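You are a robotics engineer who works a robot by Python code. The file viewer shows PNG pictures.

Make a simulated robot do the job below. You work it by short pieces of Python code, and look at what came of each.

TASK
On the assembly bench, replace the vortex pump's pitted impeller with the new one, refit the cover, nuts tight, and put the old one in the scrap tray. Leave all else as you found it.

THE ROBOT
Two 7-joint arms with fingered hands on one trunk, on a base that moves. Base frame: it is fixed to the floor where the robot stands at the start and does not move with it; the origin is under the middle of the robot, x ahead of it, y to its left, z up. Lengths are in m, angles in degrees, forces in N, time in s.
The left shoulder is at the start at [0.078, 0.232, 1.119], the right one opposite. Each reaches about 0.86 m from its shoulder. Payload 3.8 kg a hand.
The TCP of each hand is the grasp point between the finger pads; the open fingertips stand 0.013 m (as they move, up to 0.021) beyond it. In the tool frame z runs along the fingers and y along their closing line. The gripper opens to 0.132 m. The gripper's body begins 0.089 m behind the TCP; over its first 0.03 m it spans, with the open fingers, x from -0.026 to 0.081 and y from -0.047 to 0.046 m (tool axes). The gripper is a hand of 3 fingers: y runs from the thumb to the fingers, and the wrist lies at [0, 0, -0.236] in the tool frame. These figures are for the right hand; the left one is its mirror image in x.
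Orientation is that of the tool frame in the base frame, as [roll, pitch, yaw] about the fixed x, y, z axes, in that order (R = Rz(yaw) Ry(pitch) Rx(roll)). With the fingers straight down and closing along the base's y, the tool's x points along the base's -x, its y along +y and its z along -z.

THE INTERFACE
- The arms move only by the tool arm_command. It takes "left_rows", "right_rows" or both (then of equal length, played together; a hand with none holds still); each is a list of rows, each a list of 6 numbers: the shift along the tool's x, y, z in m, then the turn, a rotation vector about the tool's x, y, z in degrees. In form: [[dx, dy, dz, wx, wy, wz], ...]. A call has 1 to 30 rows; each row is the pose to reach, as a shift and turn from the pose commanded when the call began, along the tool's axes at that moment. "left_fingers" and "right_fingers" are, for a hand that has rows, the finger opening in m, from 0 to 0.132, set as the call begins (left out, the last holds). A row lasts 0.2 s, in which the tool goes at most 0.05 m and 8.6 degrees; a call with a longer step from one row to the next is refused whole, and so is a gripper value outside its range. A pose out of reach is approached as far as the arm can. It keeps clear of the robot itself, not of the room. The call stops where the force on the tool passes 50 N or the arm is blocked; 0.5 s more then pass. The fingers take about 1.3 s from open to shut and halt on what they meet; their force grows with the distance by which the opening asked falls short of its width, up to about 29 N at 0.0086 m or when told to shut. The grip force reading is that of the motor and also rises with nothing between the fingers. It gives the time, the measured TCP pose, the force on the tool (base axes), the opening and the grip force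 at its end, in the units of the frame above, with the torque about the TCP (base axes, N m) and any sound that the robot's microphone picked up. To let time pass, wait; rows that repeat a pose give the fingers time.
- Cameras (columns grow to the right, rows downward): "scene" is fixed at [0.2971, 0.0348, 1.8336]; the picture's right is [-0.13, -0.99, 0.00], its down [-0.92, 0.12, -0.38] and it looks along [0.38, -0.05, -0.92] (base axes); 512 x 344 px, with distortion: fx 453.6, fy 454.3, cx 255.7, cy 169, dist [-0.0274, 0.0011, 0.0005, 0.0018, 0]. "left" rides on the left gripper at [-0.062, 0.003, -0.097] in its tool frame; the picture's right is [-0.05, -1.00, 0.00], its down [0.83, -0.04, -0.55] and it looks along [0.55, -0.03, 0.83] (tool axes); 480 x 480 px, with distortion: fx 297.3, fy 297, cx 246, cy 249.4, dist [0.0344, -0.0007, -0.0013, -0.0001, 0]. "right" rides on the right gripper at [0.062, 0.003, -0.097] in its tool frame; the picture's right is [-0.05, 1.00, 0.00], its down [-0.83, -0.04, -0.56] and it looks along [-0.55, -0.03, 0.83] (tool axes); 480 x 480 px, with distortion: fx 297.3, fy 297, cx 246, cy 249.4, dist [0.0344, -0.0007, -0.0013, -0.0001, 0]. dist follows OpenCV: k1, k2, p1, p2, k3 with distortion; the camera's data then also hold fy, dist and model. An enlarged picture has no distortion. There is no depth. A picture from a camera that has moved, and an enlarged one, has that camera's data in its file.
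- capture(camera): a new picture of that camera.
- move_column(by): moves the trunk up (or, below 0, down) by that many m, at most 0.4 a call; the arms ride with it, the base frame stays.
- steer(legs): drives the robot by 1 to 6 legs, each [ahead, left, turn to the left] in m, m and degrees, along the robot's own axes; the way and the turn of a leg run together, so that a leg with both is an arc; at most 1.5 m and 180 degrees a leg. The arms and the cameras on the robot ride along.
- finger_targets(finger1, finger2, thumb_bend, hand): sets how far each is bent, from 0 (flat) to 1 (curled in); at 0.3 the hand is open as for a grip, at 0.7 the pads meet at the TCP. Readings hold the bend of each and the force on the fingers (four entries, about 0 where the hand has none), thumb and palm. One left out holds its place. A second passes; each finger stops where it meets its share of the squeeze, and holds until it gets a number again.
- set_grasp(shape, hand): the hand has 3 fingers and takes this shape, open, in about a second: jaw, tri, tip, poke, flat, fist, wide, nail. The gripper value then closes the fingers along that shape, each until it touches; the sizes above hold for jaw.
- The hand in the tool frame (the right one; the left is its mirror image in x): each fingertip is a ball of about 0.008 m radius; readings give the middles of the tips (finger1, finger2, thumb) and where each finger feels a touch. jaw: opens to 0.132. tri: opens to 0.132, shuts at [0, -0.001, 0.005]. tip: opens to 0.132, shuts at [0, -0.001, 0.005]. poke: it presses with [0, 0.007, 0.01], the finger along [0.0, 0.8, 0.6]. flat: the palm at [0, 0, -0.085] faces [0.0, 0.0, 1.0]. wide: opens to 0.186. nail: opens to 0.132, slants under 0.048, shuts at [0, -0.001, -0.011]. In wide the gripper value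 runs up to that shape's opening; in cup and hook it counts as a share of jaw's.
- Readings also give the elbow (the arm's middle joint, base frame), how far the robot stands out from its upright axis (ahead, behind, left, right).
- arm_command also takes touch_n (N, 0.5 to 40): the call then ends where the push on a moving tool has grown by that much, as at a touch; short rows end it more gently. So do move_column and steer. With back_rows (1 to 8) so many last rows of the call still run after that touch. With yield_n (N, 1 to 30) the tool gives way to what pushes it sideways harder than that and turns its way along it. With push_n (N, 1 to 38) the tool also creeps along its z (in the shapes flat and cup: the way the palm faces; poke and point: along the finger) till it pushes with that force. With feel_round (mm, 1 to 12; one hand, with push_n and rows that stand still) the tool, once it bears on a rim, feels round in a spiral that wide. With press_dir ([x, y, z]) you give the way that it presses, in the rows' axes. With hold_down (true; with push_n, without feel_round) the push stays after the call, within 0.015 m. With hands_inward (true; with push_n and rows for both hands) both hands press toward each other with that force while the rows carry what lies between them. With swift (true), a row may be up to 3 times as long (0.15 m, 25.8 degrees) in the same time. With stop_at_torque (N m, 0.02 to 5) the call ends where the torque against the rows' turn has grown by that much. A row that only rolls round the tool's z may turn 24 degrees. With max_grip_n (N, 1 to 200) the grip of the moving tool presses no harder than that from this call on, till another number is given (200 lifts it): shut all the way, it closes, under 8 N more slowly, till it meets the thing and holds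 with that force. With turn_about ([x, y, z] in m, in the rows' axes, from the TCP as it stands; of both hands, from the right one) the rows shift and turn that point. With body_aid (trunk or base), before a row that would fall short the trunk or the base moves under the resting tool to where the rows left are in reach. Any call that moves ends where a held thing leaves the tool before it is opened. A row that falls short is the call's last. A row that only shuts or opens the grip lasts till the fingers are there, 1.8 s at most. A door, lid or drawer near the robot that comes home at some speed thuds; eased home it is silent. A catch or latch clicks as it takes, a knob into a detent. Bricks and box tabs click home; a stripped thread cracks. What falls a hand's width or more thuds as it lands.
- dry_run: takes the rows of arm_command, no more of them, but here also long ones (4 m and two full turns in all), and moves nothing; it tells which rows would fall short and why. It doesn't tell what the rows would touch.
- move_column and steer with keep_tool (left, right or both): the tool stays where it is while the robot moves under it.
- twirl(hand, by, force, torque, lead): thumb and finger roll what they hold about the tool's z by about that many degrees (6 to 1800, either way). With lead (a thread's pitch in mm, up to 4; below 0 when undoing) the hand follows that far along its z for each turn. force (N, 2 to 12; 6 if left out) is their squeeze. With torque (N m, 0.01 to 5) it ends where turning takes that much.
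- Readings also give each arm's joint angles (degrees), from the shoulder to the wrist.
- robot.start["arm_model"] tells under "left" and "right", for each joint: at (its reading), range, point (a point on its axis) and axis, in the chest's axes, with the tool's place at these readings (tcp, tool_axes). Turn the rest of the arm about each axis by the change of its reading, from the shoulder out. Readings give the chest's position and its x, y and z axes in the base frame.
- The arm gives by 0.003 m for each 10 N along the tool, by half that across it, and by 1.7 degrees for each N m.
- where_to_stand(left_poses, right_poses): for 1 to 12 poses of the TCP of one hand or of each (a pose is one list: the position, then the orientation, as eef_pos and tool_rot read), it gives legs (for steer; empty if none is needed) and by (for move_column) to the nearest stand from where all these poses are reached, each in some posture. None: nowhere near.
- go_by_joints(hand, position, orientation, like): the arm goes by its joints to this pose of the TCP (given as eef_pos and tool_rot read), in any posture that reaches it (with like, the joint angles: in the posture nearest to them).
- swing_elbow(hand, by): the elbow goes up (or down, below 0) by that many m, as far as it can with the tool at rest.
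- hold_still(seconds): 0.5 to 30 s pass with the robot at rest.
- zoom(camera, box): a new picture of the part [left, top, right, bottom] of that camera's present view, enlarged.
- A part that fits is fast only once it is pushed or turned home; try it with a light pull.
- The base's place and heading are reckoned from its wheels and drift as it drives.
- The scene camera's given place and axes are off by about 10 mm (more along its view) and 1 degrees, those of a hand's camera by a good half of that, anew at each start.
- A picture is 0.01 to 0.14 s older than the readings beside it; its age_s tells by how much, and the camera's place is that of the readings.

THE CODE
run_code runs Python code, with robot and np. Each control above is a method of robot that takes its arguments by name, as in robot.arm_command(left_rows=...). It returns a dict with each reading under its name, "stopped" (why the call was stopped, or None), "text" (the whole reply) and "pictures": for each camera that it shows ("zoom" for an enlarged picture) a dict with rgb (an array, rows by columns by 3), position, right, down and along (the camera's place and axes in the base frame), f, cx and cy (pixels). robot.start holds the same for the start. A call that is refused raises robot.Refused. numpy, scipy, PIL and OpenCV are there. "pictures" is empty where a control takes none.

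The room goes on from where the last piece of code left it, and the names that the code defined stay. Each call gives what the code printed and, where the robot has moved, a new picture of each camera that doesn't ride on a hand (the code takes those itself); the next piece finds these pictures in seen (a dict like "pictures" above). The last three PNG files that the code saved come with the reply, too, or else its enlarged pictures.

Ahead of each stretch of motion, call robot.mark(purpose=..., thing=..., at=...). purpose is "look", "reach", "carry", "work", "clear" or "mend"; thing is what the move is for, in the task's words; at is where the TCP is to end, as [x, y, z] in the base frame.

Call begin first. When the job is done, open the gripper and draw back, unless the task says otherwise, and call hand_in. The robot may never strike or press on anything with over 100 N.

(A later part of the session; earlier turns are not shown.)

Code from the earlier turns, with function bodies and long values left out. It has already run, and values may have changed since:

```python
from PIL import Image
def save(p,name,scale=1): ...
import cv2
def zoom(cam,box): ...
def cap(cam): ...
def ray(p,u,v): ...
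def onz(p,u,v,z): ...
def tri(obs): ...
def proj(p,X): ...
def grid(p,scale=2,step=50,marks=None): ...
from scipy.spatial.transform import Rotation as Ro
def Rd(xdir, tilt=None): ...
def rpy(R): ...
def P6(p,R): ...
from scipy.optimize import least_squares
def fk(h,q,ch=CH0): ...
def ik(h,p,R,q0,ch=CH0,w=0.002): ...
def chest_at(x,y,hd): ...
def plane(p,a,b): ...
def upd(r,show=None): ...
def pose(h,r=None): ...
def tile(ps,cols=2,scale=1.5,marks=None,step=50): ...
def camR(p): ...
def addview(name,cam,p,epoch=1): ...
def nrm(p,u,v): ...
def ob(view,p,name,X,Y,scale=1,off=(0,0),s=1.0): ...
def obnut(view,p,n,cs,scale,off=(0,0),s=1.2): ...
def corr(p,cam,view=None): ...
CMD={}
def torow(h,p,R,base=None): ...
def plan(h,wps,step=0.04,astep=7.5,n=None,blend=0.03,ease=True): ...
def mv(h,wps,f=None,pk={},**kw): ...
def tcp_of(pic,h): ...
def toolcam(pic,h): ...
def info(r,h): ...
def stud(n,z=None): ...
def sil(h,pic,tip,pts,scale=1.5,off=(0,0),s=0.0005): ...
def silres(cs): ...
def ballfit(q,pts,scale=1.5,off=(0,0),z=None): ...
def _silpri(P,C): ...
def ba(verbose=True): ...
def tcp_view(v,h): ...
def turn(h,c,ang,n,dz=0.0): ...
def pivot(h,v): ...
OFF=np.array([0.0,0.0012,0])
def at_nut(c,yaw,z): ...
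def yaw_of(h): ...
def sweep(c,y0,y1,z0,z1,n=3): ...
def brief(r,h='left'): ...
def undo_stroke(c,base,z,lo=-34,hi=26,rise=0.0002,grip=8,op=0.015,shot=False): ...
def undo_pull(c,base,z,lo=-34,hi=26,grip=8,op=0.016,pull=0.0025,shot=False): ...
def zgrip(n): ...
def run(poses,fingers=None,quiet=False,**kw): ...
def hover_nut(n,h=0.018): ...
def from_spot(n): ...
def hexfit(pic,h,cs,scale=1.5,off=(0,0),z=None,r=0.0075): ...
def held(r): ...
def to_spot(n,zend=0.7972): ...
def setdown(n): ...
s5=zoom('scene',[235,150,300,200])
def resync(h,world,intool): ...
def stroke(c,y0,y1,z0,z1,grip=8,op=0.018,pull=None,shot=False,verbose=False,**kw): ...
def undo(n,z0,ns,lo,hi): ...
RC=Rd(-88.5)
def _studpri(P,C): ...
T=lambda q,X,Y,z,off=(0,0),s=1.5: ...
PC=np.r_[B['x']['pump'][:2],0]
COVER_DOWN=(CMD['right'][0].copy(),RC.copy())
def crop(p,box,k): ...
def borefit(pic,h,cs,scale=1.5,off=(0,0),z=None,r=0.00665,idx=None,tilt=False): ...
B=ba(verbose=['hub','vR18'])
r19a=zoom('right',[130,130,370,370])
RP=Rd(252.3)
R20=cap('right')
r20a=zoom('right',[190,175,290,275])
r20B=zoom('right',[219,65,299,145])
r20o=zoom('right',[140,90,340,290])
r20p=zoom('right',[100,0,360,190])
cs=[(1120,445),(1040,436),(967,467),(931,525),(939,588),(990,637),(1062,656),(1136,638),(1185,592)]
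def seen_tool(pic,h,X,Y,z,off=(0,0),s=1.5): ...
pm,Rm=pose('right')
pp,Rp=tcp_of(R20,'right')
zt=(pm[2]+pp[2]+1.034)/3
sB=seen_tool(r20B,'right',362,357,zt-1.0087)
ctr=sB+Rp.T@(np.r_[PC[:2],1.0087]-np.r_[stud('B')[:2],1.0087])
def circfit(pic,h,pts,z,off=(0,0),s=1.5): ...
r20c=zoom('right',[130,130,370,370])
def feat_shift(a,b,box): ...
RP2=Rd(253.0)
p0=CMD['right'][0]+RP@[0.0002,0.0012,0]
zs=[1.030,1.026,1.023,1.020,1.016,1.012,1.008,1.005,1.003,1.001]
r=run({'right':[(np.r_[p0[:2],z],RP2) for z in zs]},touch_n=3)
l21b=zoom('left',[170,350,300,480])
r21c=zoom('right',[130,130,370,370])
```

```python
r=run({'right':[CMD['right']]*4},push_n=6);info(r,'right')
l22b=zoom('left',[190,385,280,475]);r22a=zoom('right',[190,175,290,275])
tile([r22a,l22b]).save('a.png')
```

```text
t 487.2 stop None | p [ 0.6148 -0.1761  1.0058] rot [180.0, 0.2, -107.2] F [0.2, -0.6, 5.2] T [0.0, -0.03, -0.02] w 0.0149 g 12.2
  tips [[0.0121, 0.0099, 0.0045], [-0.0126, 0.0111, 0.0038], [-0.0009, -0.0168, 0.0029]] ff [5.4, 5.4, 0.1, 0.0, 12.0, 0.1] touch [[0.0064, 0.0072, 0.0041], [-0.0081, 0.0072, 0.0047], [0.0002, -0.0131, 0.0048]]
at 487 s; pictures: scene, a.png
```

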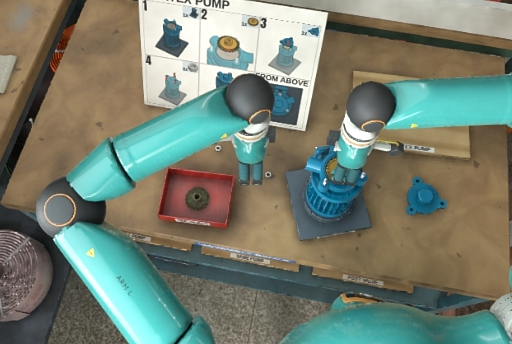

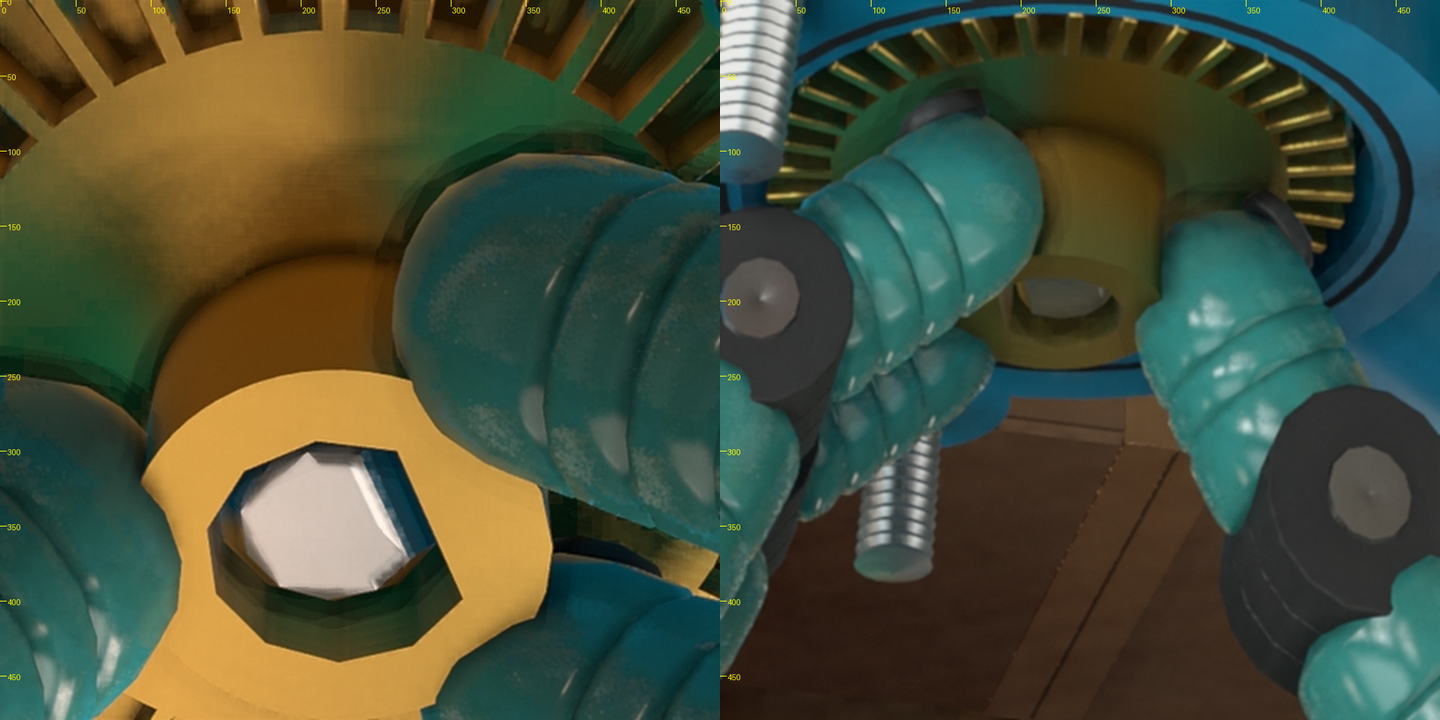

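```python
def pnp_shift(pic,h,pts,s=1.5,off=(0,0)):
    """camera corrected by a shift so that known points land on their pixels"""
    q=corr(pic,h);p0=np.array(q['position']);uv=np.array([((X-off[0])/s-.5,(Y-off[1])/s-.5) for _,X,Y in pts]);W=np.array([w for w,_,_ in pts])
    def f(x):
        q['position']=p0+x;return np.r_[(proj(q,W)-uv).ravel(),x/0.0015]
    s_=least_squares(f,np.zeros(3),x_scale=1e-3);f(s_.x);return q,s_.x,np.abs(s_.fun[:-3]).max()
def z_on_axis(q,X,Y,xy,off=(0,0),s=1.5):
    o,d=ray(q,(X-off[0])/s-.5,(Y-off[1])/s-.5);t=((xy-o[:2])@d[:2])/(d[:2]@d[:2]);return o+d*t
q,sh,e=pnp_shift(l21b,'left',[(B['x']['sA'],843,308),(B['x']['sC'],1393,434),(B['x']['sB'],950,588)],off=(720,0));print(sh,e,z_on_axis(q,1068,413,PC[:2],(720,0)),B['x']['ohub'])
robot.mark(purpose='clear',thing='new impeller',at=[PC[0],PC[1],1.05])
pr=CMD['right'][0]
r=run({'right':[CMD['right'],(pr+[0,0,0.002],RP2)]},{'right':0.029});info(r,'right')
if r['right_grip_width']>0.024 and not r['stopped']:
    robot.mark(purpose='reach',thing='cover',at=COVER_DOWN[0].tolist())
    pr=CMD['right'][0];cb=COVER_DOWN[0]
    r=mv('right',[(np.r_[pr[:2],1.05],None)],pk=dict(n=2,ease=False))
    R23=zoom('right',[130,70,370,310])
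    if not r['stopped']:
        r=mv('right',[(np.array([0.60,-0.33,1.045]),Rd(263)),(np.r_[cb[:2],0.96],RC),(np.r_[cb[:2],0.852],RC)],f=0.046)
R24=cap('right');s10=zoom('scene',[305,140,370,200])
tile([R23,s10,R24,zoom('left',[170,350,300,480])]).save('a.png')
```

```text
[-0.0001  0.0001 -0.0001] 1.1963558302833803 [ 0.6155 -0.1776  1.0036] [ 0.6152 -0.1776  1.0037]
t 489.4 stop None | p [ 0.6139 -0.1774  1.005 ] rot [180.0, 0.1, -107.2] F [0.8, 0.5, 1.8] T [-0.02, -0.09, 0.01] w 0.0276 g 0.1
  tips [[0.0121, 0.0221, 0.005], [-0.0117, 0.0216, 0.0051], [-0.0002, -0.0242, 0.004]] ff [0.0, 0.3, 0.0, 0.0, 1.8, 0.0] touch [None, None, [0.0003, -0.0262, 0.0145]]
t 490.3 stop None | p [ 0.6153 -0.1753  1.046 ] rot [179.9, 0.2, -107.2] F [-0.6, 0.8, -0.3] T [-0.02, 0.06, 0.0] w 0.0272 g 0.1
t 493.1 stop None | p [ 0.5847 -0.4035  0.8488] rot [179.7, 0.2, -88.5] F [0.2, -0.6, -0.4] T [0.0, 0.01, -0.01] w 0.045 g 0.2
at 493 s; pictures: scene, a.png
```

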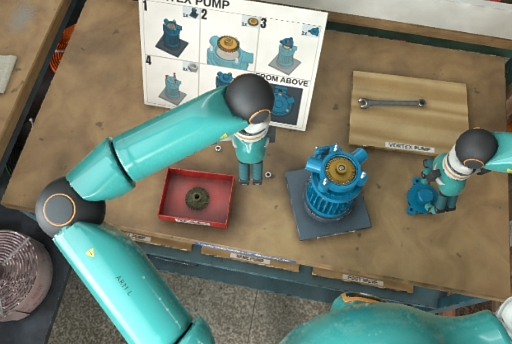

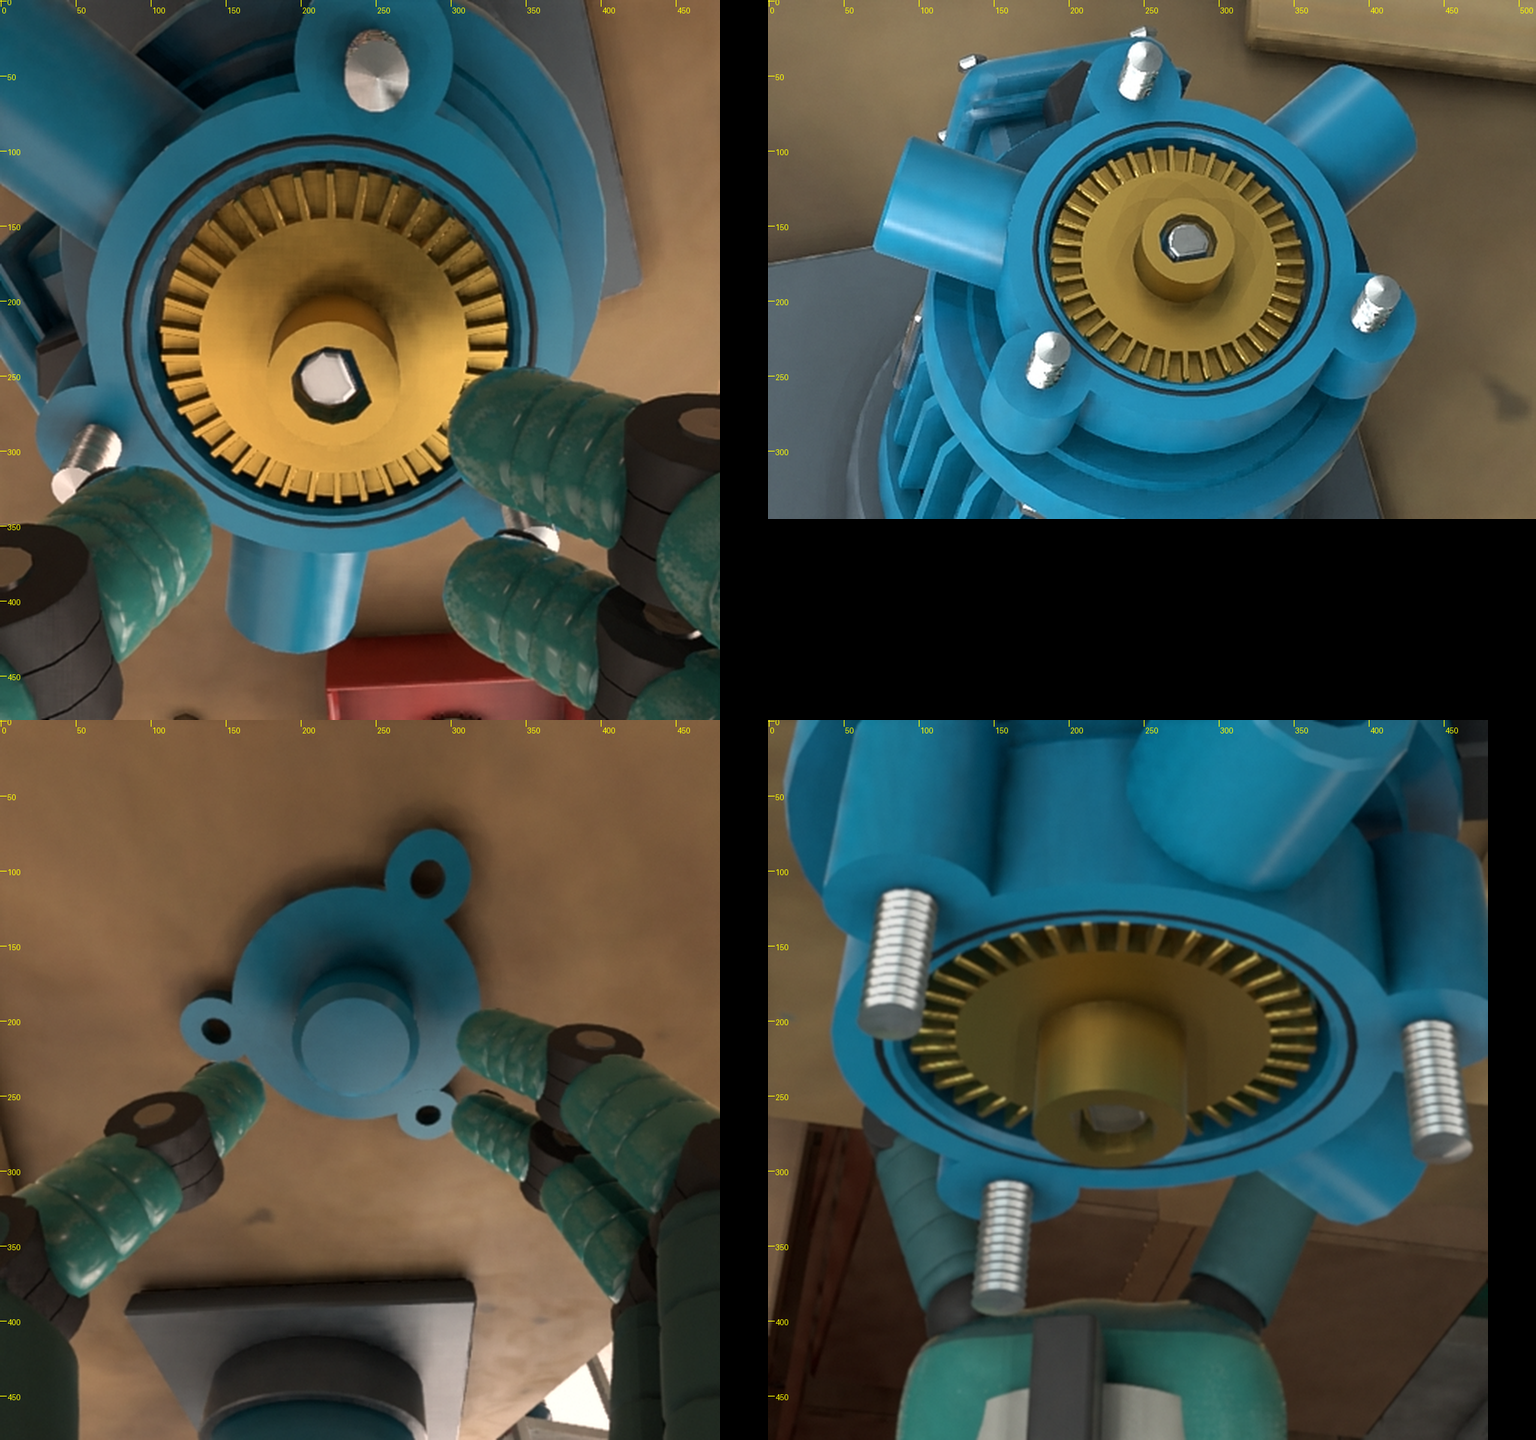

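```python
def trifit(h,items,r=0.0442,tilt=False):
    """items: (pic,X,Y,scale,off) for holes or studs C,A,B. gives centre in tool, angle of C, error"""
    qs=[toolcam(it[0],h) for it in items];uv=[np.array([(it[1]-it[4][0])/it[3]-.5,(it[2]-it[4][1])/it[3]-.5]) for it in items]
    P0=np.array([onz(q,*u,0.02) for q,u in zip(qs,uv)]);c0=P0.mean(0);a0=np.arctan2(*(P0[0]-c0)[1::-1])
    def pts(x):
        a=x[3]-np.arange(3)*2*np.pi/3;P=np.c_[r*np.cos(a),r*np.sin(a),np.zeros(3)]
        if tilt: P=P@Ro.from_rotvec([x[4],x[5],0]).as_matrix().T
        return P+x[:3]
    f=lambda x:np.concatenate([(proj(q,p)[0]-u)*1000/q['f'] for q,p,u in zip(qs,pts(x),uv)])
    s=least_squares(f,np.r_[c0,a0,[0,0] if tilt else []],x_scale=1e-3)
    return s.x[:3],np.degrees(s.x[3:]),np.abs(s.fun).max()
c,ang,e=trifit('right',[(R24,216,1031,1.5,(0,720)),(R24,428,1115,1.5,(0,720)),(R24,428,878,1.5,(0,720))]);print(c,ang,e)
tg=CMD['right'][0]+RC@(c-[0,0.001,0.0145])
print(tg,COVER_DOWN[0])
if e<3 and abs(c[2]-0.04)<0.006:
    r=mv('right',[(tg,RC)],f=0.044,pk=dict(n=3));info(r,'right')
    if not r['stopped'] and abs(r['right_wrist_force'][2])<4:
        r=run({'right':[CMD['right']]*7},{'right':0.0},max_grip_n=16);info(r,'right')
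R25=cap('right');save(R25,'a.png',2)
```

```text
[ 0.0023 -0.0019  0.0409] [-91.6241] 1.0013023328375275
[ 0.588  -0.4072  0.8256] [ 0.585  -0.405   0.8213]
t 494.2 stop None | p [ 0.589  -0.4063  0.822 ] rot [179.7, 0.2, -88.5] F [-0.1, -0.3, 0.3] T [-0.03, 0.02, 0.02] w 0.0433 g 0.0
  tips [[0.0121, 0.0299, 0.0049], [-0.0122, 0.0299, 0.0046], [-0.0001, -0.031, 0.0038]] ff [0.0, 0.0, 0.0, 0.0, 0.1, 0.0] touch None
t 496.5 stop None | p [ 0.5887 -0.4062  0.8216] rot [179.7, 0.2, -88.5] F [-0.3, 1.0, 0.0] T [0.0, 0.0, -0.03] w 0.0282 g 15.9
  tips [[0.0123, 0.0225, 0.0054], [-0.0122, 0.0235, 0.0044], [0.0, -0.0211, 0.0044]] ff [7.5, 7.3, 0.0, 0.0, 14.7, 0.0] touch [[0.0091, 0.0183, 0.0052], [-0.0108, 0.0178, 0.0051], [-0.0004, -0.0146, 0.0045]]
at 497 s; pictures: scene, a.png
```

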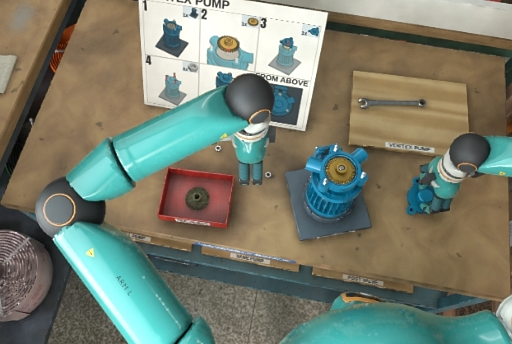

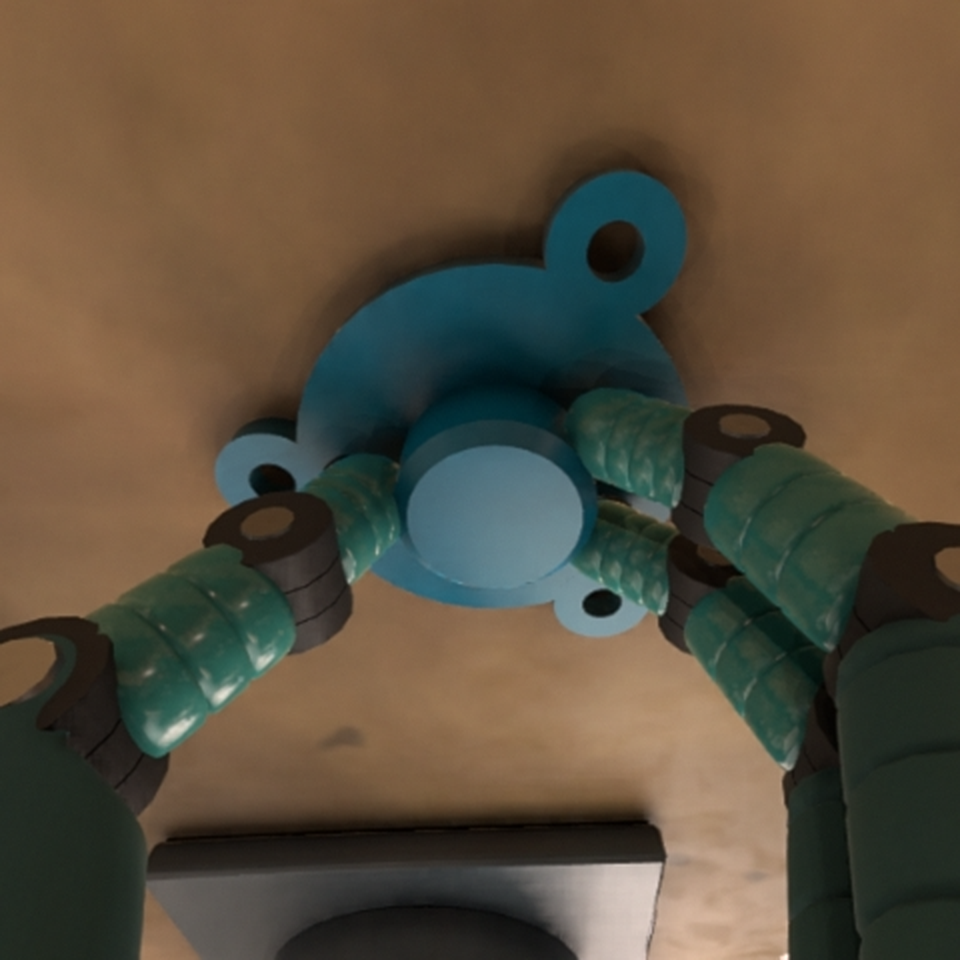

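```python
CMD['right']=(np.array([0.5888,-0.4062,0.8218]),RC)
c,ang,e=trifit('right',[(R25,272,481,2,(0,0)),(R25,602,603,2,(0,0)),(R25,616,251,2,(0,0))]);print(c,ang,e)
RC2=Rd(1.4+ang[0])
tgt=np.r_[PC[:2],1.037]-RC2@np.r_[c[:2],0]
robot.mark(purpose='carry',thing='cover',at=[tgt[0],tgt[1],1.0135])
pr=CMD['right'][0]
r=mv('right',[(np.r_[pr[:2],0.96],None),(np.array([0.60,-0.33,1.06]),RC2),(np.r_[tgt[:2],1.062],RC2),(tgt,RC2)],pk=dict(step=0.033));info(r,'right')
R26=cap('right');r26A=zoom('right',[262,262,342,342]);r26B=zoom('right',[265,80,345,160]);r26C=zoom('right',[95,200,175,280]);l26b=zoom('left',[170,350,300,480])
tile([r26A,r26B,r26C,l26b]).save('a.png');s26=zoom('scene',[305,135,370,195]);save(s26,'b.png',2)
```

```text
[0.0004 0.0023 0.0138] [-91.4236] 0.8466184410848302
t 500.0 stop None | p [ 0.6174 -0.1766  1.0362] rot [179.9, 0.0, -90.1] F [0.4, 0.8, -3.6] T [-0.02, 0.0, 0.02] w 0.0277 g 16.3
  tips [[0.0123, 0.0225, 0.0054], [-0.0122, 0.0235, 0.0044], [0.0, -0.0211, 0.0044]] ff [7.5, 7.3, 0.0, 0.0, 14.2, 0.1] touch [[0.0084, 0.0179, 0.0048], [-0.0098, 0.0172, 0.0052], [-0.0003, -0.0153, 0.0038]]
at 500 s; pictures: scene, a.png, b.png
```

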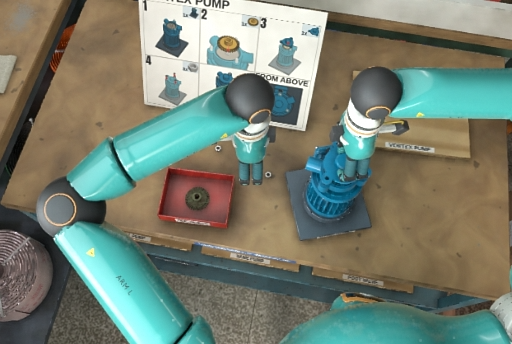

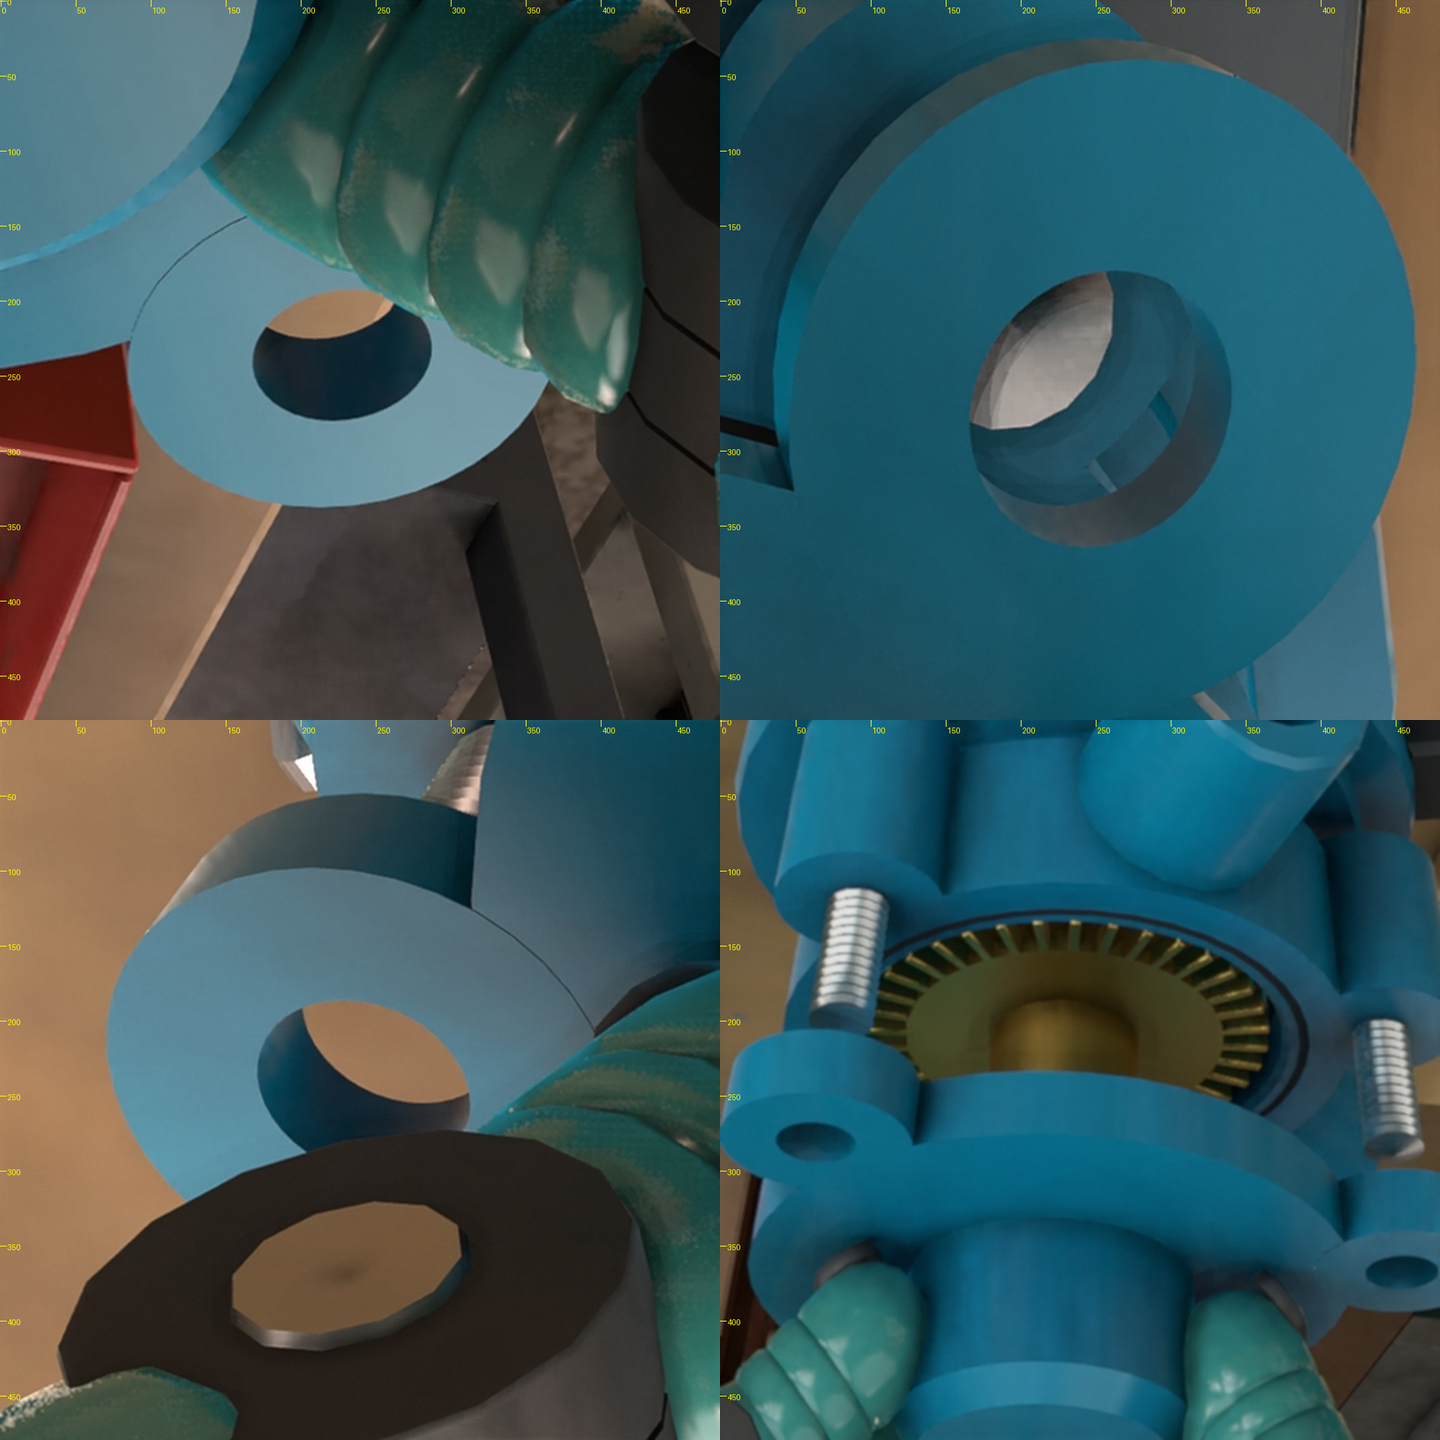

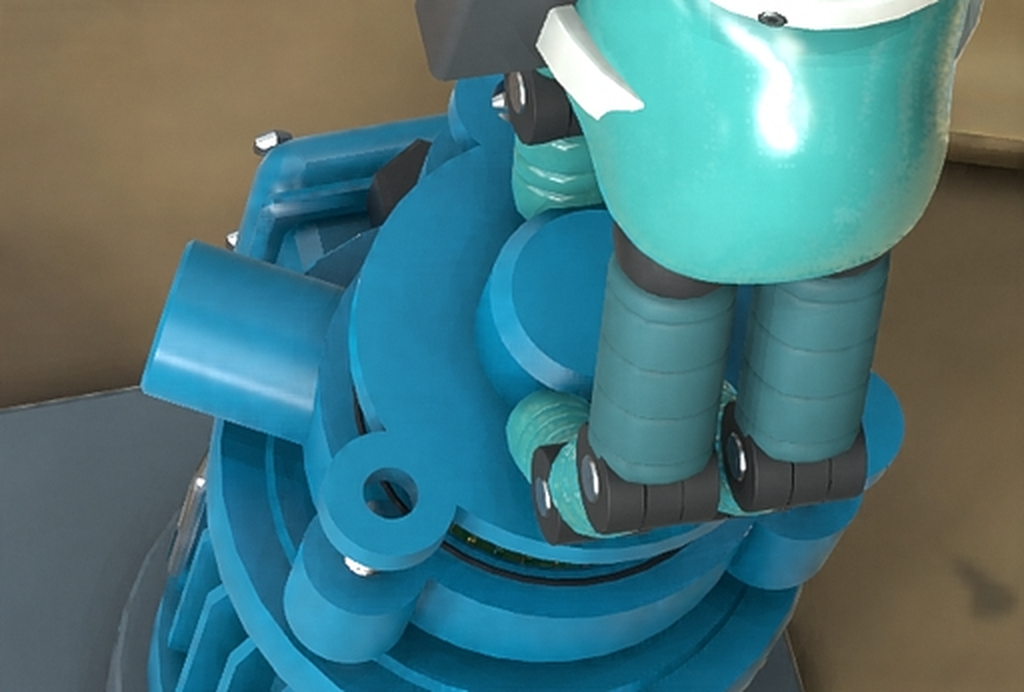

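```python
def px(X,Y,off=(0,0),s=1.5): return np.array([(X-off[0])/s-.5,(Y-off[1])/s-.5])
def coverfit(Robs,Lobs,Lref,Sobs,Rrim):
    P=B['x']['pump']
    def holes(x):
        a=P[2]+np.arange(3)*2*np.pi/3;H=np.c_[P[3]*np.cos(a),P[3]*np.sin(a),np.zeros(3)]
        return dict(zip('CAB',H@Ro.from_rotvec(x[3:6]).as_matrix().T+np.r_[P[:2],0]+x[:3]))
    def sh(pic,h,d):
        q=corr(pic,h);q['position']=np.array(q['position'])+d;return q
    def f(x):
        H=holes(x);r=[]
        for n,pic,u in Robs: r+=list((proj(sh(pic,'right',x[6:9]),H[n])[0]-u)/2.0)
        for n,pic,u in Lobs: r+=list((proj(sh(pic,'left',x[9:12]),H[n])[0]-u)/1.0)
        for n,pic,u in Lref: r+=list((proj(sh(pic,'left',x[9:12]),B['x'][n])[0]-u)/1.2)
        for n,pic,u in Sobs: r+=list((proj(corr(pic,'scene'),H[n])[0]-u)/0.8)
        for n,pic,u in Rrim: r.append((np.linalg.norm(onz(sh(pic,'right',x[6:9]),*u,1.0078)[:2]-B['x'][n][:2])-0.004)/0.00015)
        r+=list(x[6:12]/0.001)+list(x[3:5]/0.03)
        return np.array(r)
    s=least_squares(f,np.r_[0,0,1.022,np.zeros(9)],x_scale=1e-3);sd=np.sqrt(np.diag(np.linalg.inv(s.jac.T@s.jac)))
    print('offset',s.x[:3],'rot deg',np.degrees(s.x[3:6]),'sd',sd[:3],np.degrees(sd[3:6]));print('cam shifts',s.x[6:],'res',s.fun.round(1));return s.x
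x=coverfit([('A',r26A,px(342,355)),('B',r26B,px(1100,409,(720,0))),('C',r26C,px(364,1086,(0,720)))],
 [('A',l26b,px(816,1141,(720,720))),('C',l26b,px(1401,1272,(720,720)))],[('sA',l26b,px(843,1028,(720,720))),('sC',l26b,px(1393,1154,(720,720)))],
 [('A',s26,px(390,493,s=2))],[('sB',r26B,px(X,Y,(720,0))) for X,Y in[(1112,300),(1109,360),(1090,397),(1060,420),(1025,428),(990,428)]])
```

```text
offset [-0.0008  0.0002  1.022 ] rot deg [ 0.7323 -0.8325 -0.4698] sd [0.0001 0.0001 0.0003] [0.5594 0.3453 0.1352]
cam shifts [-0.0007  0.0002 -0.     -0.      0.0001 -0.0005] res [-0.2 -0.1  0.3 -0.1  0.4  0.6  1.   0.3 -0.1 -0.3 -1.3 -0.1  0.1 -0.   0.5  0.2 -1.1  0.3  1.2  0.8 -0.7 -0.8 -0.7  0.2 -0.  -0.   0.1 -0.5  0.4
 -0.5]
at 500 s; pictures: none, as the robot has not moved
```

```python
RC3=Ro.from_euler('z',0.47,degrees=True).as_matrix()@RC2
p0=CMD['right'][0]+[0.0008,-0.0002,0]
robot.mark(purpose='work',thing='cover',at=[p0[0],p0[1],1.014])
zs=[1.035,1.033,1.031,1.029,1.026,1.023,1.020,1.017,1.014,1.012,1.010]
r=run({'right':[(np.r_[p0[:2],z],RC3) for z in zs]},touch_n=4);info(r,'right')
l27b=zoom('left',[170,350,300,480]);R27=cap('right')
tile([R27,l27b]).save('a.png')
```

```text
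t 502.8 stop stopped in row 11 (right hand): the force on the tool changed by as much as was asked; the commanded pose now lies on the row's line, as far along as the tool got | p [ 0.6179 -0.1769  1.014 ] rot [179.8, 0.1, -89.6] F [0.8, 0.1, -1.7] T [-0.01, -0.02, 0.03] w 0.0283 g 16.0
  tips [[0.0123, 0.0225, 0.0054], [-0.0122, 0.0235, 0.0044], [0.0, -0.0211, 0.0044]] ff [7.8, 7.9, 0.1, 0.0, 15.2, 0.1] touch [[0.0096, 0.0179, 0.0052], [-0.0099, 0.0178, 0.0048], [-0.0001, -0.0154, 0.0039]]
at 503 s; pictures: scene, a.png
```

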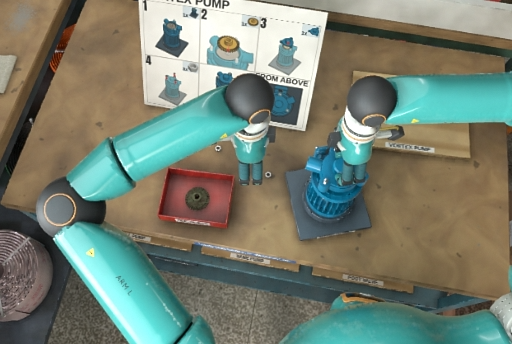

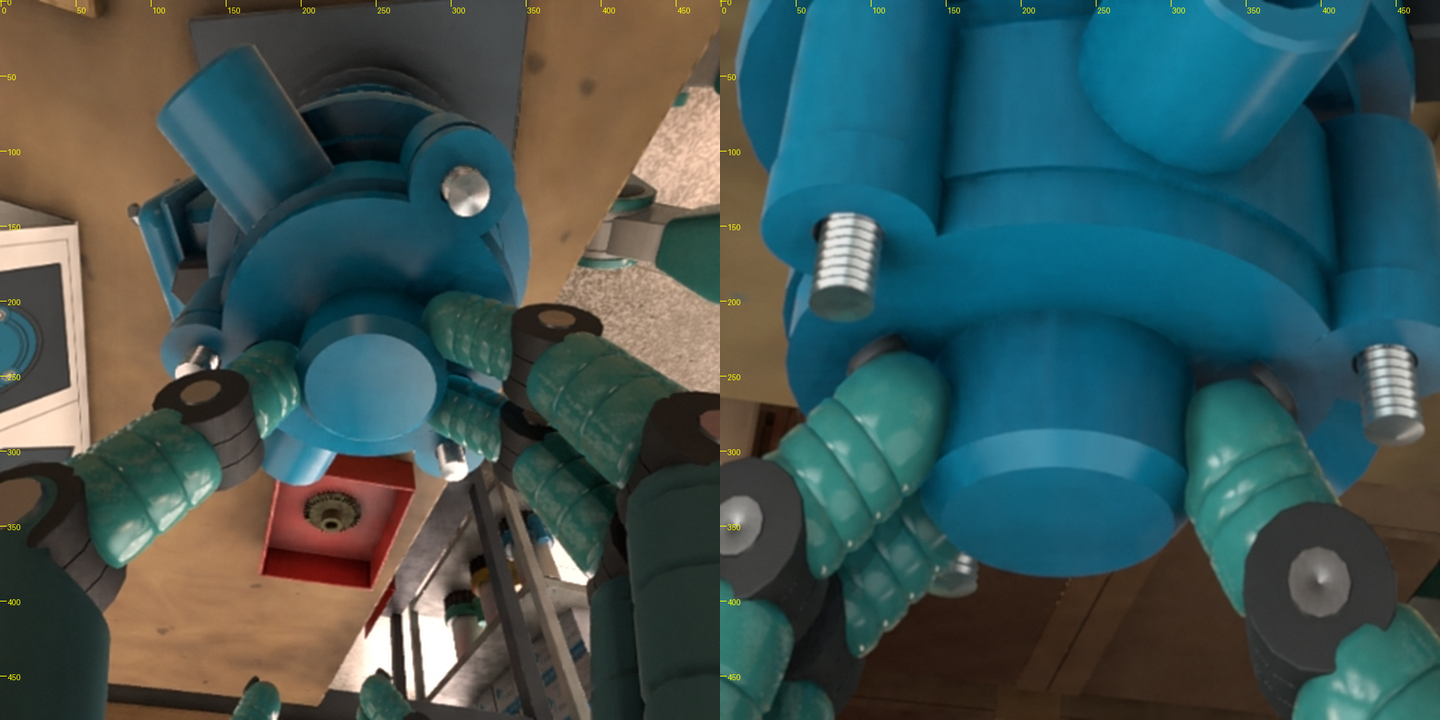

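```python
r=run({'right':[CMD['right']]*5},push_n=6);info(r,'right')
robot.mark(purpose='clear',thing='cover',at=[0.61,-0.365,1.03])
pr=CMD['right'][0]
r=run({'right':[CMD['right'],(pr+[0,0,0.002],RC3)]},{'right':0.040});info(r,'right')
ok=r['right_grip_width']>0.035 and not r['stopped']
if ok:
    r=upd(robot.set_grasp(shape='nail',hand='left'))
    NA=onz(corr(s5,'scene'),385/1.5-.5,253/1.5-.5,0.806);RA=Rd(237)
    robot.mark(purpose='reach',thing='nut',at=[NA[0],NA[1],0.797])
    pr=CMD['right'][0];hv=np.r_[NA[:2],0.816]-RA@OFF
    wr=[(np.r_[pr[:2],1.055],None),(np.array([0.612,-0.27,1.055]),None),(np.array([0.61,-0.365,1.03]),Rd(-90))]
    wl=[(np.array([0.715,-0.018,0.94]),RA),(np.r_[hv[:2]+[0.006,0.008],0.86],RA),(hv,RA)]
    pl_=plan('left',wl,n=12);pr_=plan('right',wr,n=12,blend=0.015)
    r=run({'right':pr_,'left':pl_},{'left':0.024});info(r,'left')
L28=cap('left');l28b=zoom('left',[205,180,285,260]);R28=cap('right');r28b=zoom('right',[170,340,310,480])
tile([L28,l28b,R28,r28b]).save('a.png')
```

```text
t 504.0 stop None | p [ 0.6179 -0.1769  1.0137] rot [180.0, 0.3, -89.6] F [0.7, 0.5, 1.8] T [0.0, 0.04, 0.01] w 0.0281 g 16.1
  tips [[0.0123, 0.0225, 0.0054], [-0.0122, 0.0235, 0.0044], [0.0, -0.0211, 0.0044]] ff [8.2, 8.1, 0.1, 0.0, 16.5, 0.1] touch [[0.009, 0.0179, 0.005], [-0.0092, 0.0184, 0.0049], [-0.0006, -0.0151, 0.0038]]
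t 505.7 stop None | p [ 0.6179 -0.1769  1.0138] rot [180.0, 0.2, -89.6] F [-0.4, -0.2, 2.2] T [-0.03, -0.03, -0.01] w 0.04 g 0.1
  tips [[0.0123, 0.0289, 0.0055], [-0.0119, 0.0274, 0.0044], [-0.0001, -0.0287, 0.0044]] ff [1.3, 0.0, 0.0, 0.1, 0.7, 0.1] touch [[0.0129, 0.0284, 0.0143], None, [0.0001, -0.0323, 0.0144]]
t 509.6 stop None | p [ 0.607  -0.365   1.0285] rot [179.8, 0.2, -90.1] F [0.7, 0.5, -0.4] T [0.01, -0.03, -0.03] w 0.041 g 0.0
t 509.6 stop None | p [ 0.7002 -0.0484  0.8146] rot [179.9, 0.0, -123.1] F [0.2, 0.1, -0.4] T [0.01, 0.01, -0.01] w 0.0239 g 0.1
  tips [[-0.0125, 0.019, -0.0109], [0.0121, 0.0196, -0.0117], [-0.0003, -0.0227, -0.012]] ff [0.1, 0.0, 0.1, 0.0, 0.0, 0.1] touch None
at 510 s; pictures: scene, a.png
```

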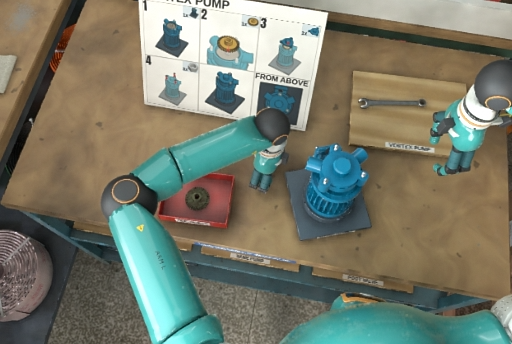

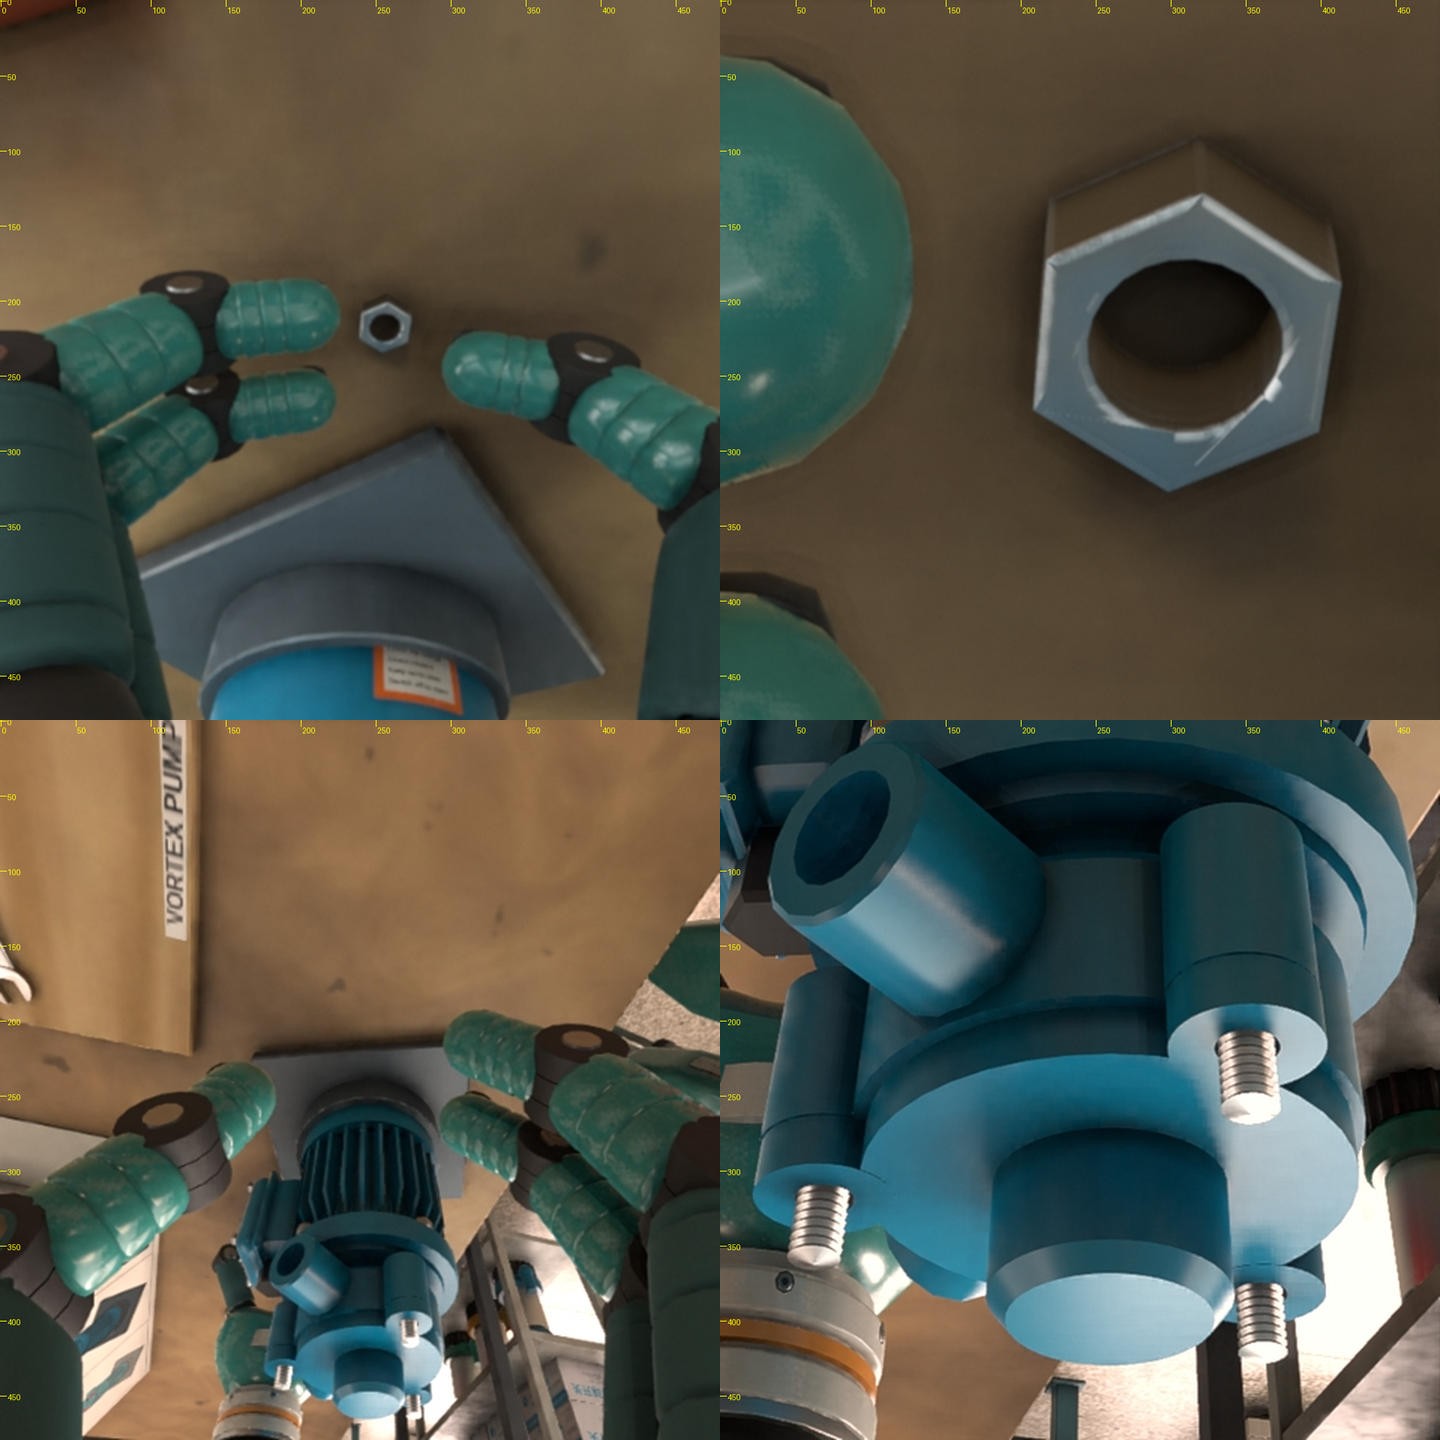

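```python
lab=zoom('left',[240,415,320,480])
c,ang,e=hexfit(l28b,'left',[(1203,194),(1046,259),(1034,409),(1169,491),(1319,432),(1341,283)],off=(720,0));print(c,ang,e)
da=((ang+30)%60)-30
RA2=Rd(237-da)
nut=pivot('left',c)
g=np.r_[nut[:2],nut[2]-0.0065-0.003+0.002]-RA2@[0,0.0012,0];print(g)
r=mv('left',[(g,RA2)],f=0.020,pk=dict(n=3))
r=run({'left':[CMD['left']]*5},push_n=3);info(r,'left')
a=zoom('left',[170,180,330,340])
r=run({'left':[CMD['left']]*6},{'left':0.0},push_n=3,max_grip_n=5);info(r,'left')
b=zoom('left',[170,180,330,340])
tile([lab,a,b]).save('a.png')
```

```text
[ 0.0011 -0.0005  0.008 ] -178.09097844981525 0.6875992968133176
[ 0.702  -0.0514  0.8005]
t 510.5 stop None | p [ 0.701  -0.0515  0.8   ] rot [179.8, 0.0, -124.6] F [0.5, 0.7, 0.7] T [0.02, 0.03, 0.04] w 0.0191 g 0.2
t 511.7 stop None | p [ 0.7018 -0.0514  0.7971] rot [179.8, 0.0, -124.5] F [-0.2, -0.2, 4.2] T [-0.01, 0.0, 0.04] w 0.0198 g 0.1
  tips [[-0.0118, 0.0175, -0.0107], [0.012, 0.0182, -0.0109], [-0.0003, -0.0191, -0.0128]] ff [1.6, 1.1, 0.1, 0.1, 1.6, 0.0] touch [[-0.0114, 0.0164, -0.0036], [0.0125, 0.0165, -0.0021], [0.0001, -0.0194, -0.0036]]
t 513.3 stop None | p [ 0.7017 -0.051   0.7972] rot [179.8, 0.2, -124.6] F [-0.1, -0.4, 2.8] T [-0.02, 0.0, -0.05] w 0.0034 g 4.3
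  tips [[-0.0123, 0.0073, -0.0115], [0.0123, 0.0072, -0.0113], [0.0004, -0.0108, -0.0132]] ff [3.4, 3.5, 0.1, 0.1, 4.8, 0.1] touch [[-0.0072, 0.004, -0.0062], [0.0069, 0.0043, -0.0058], [-0.0005, -0.0046, -0.0095]]
at 513 s; pictures: scene, a.png
```

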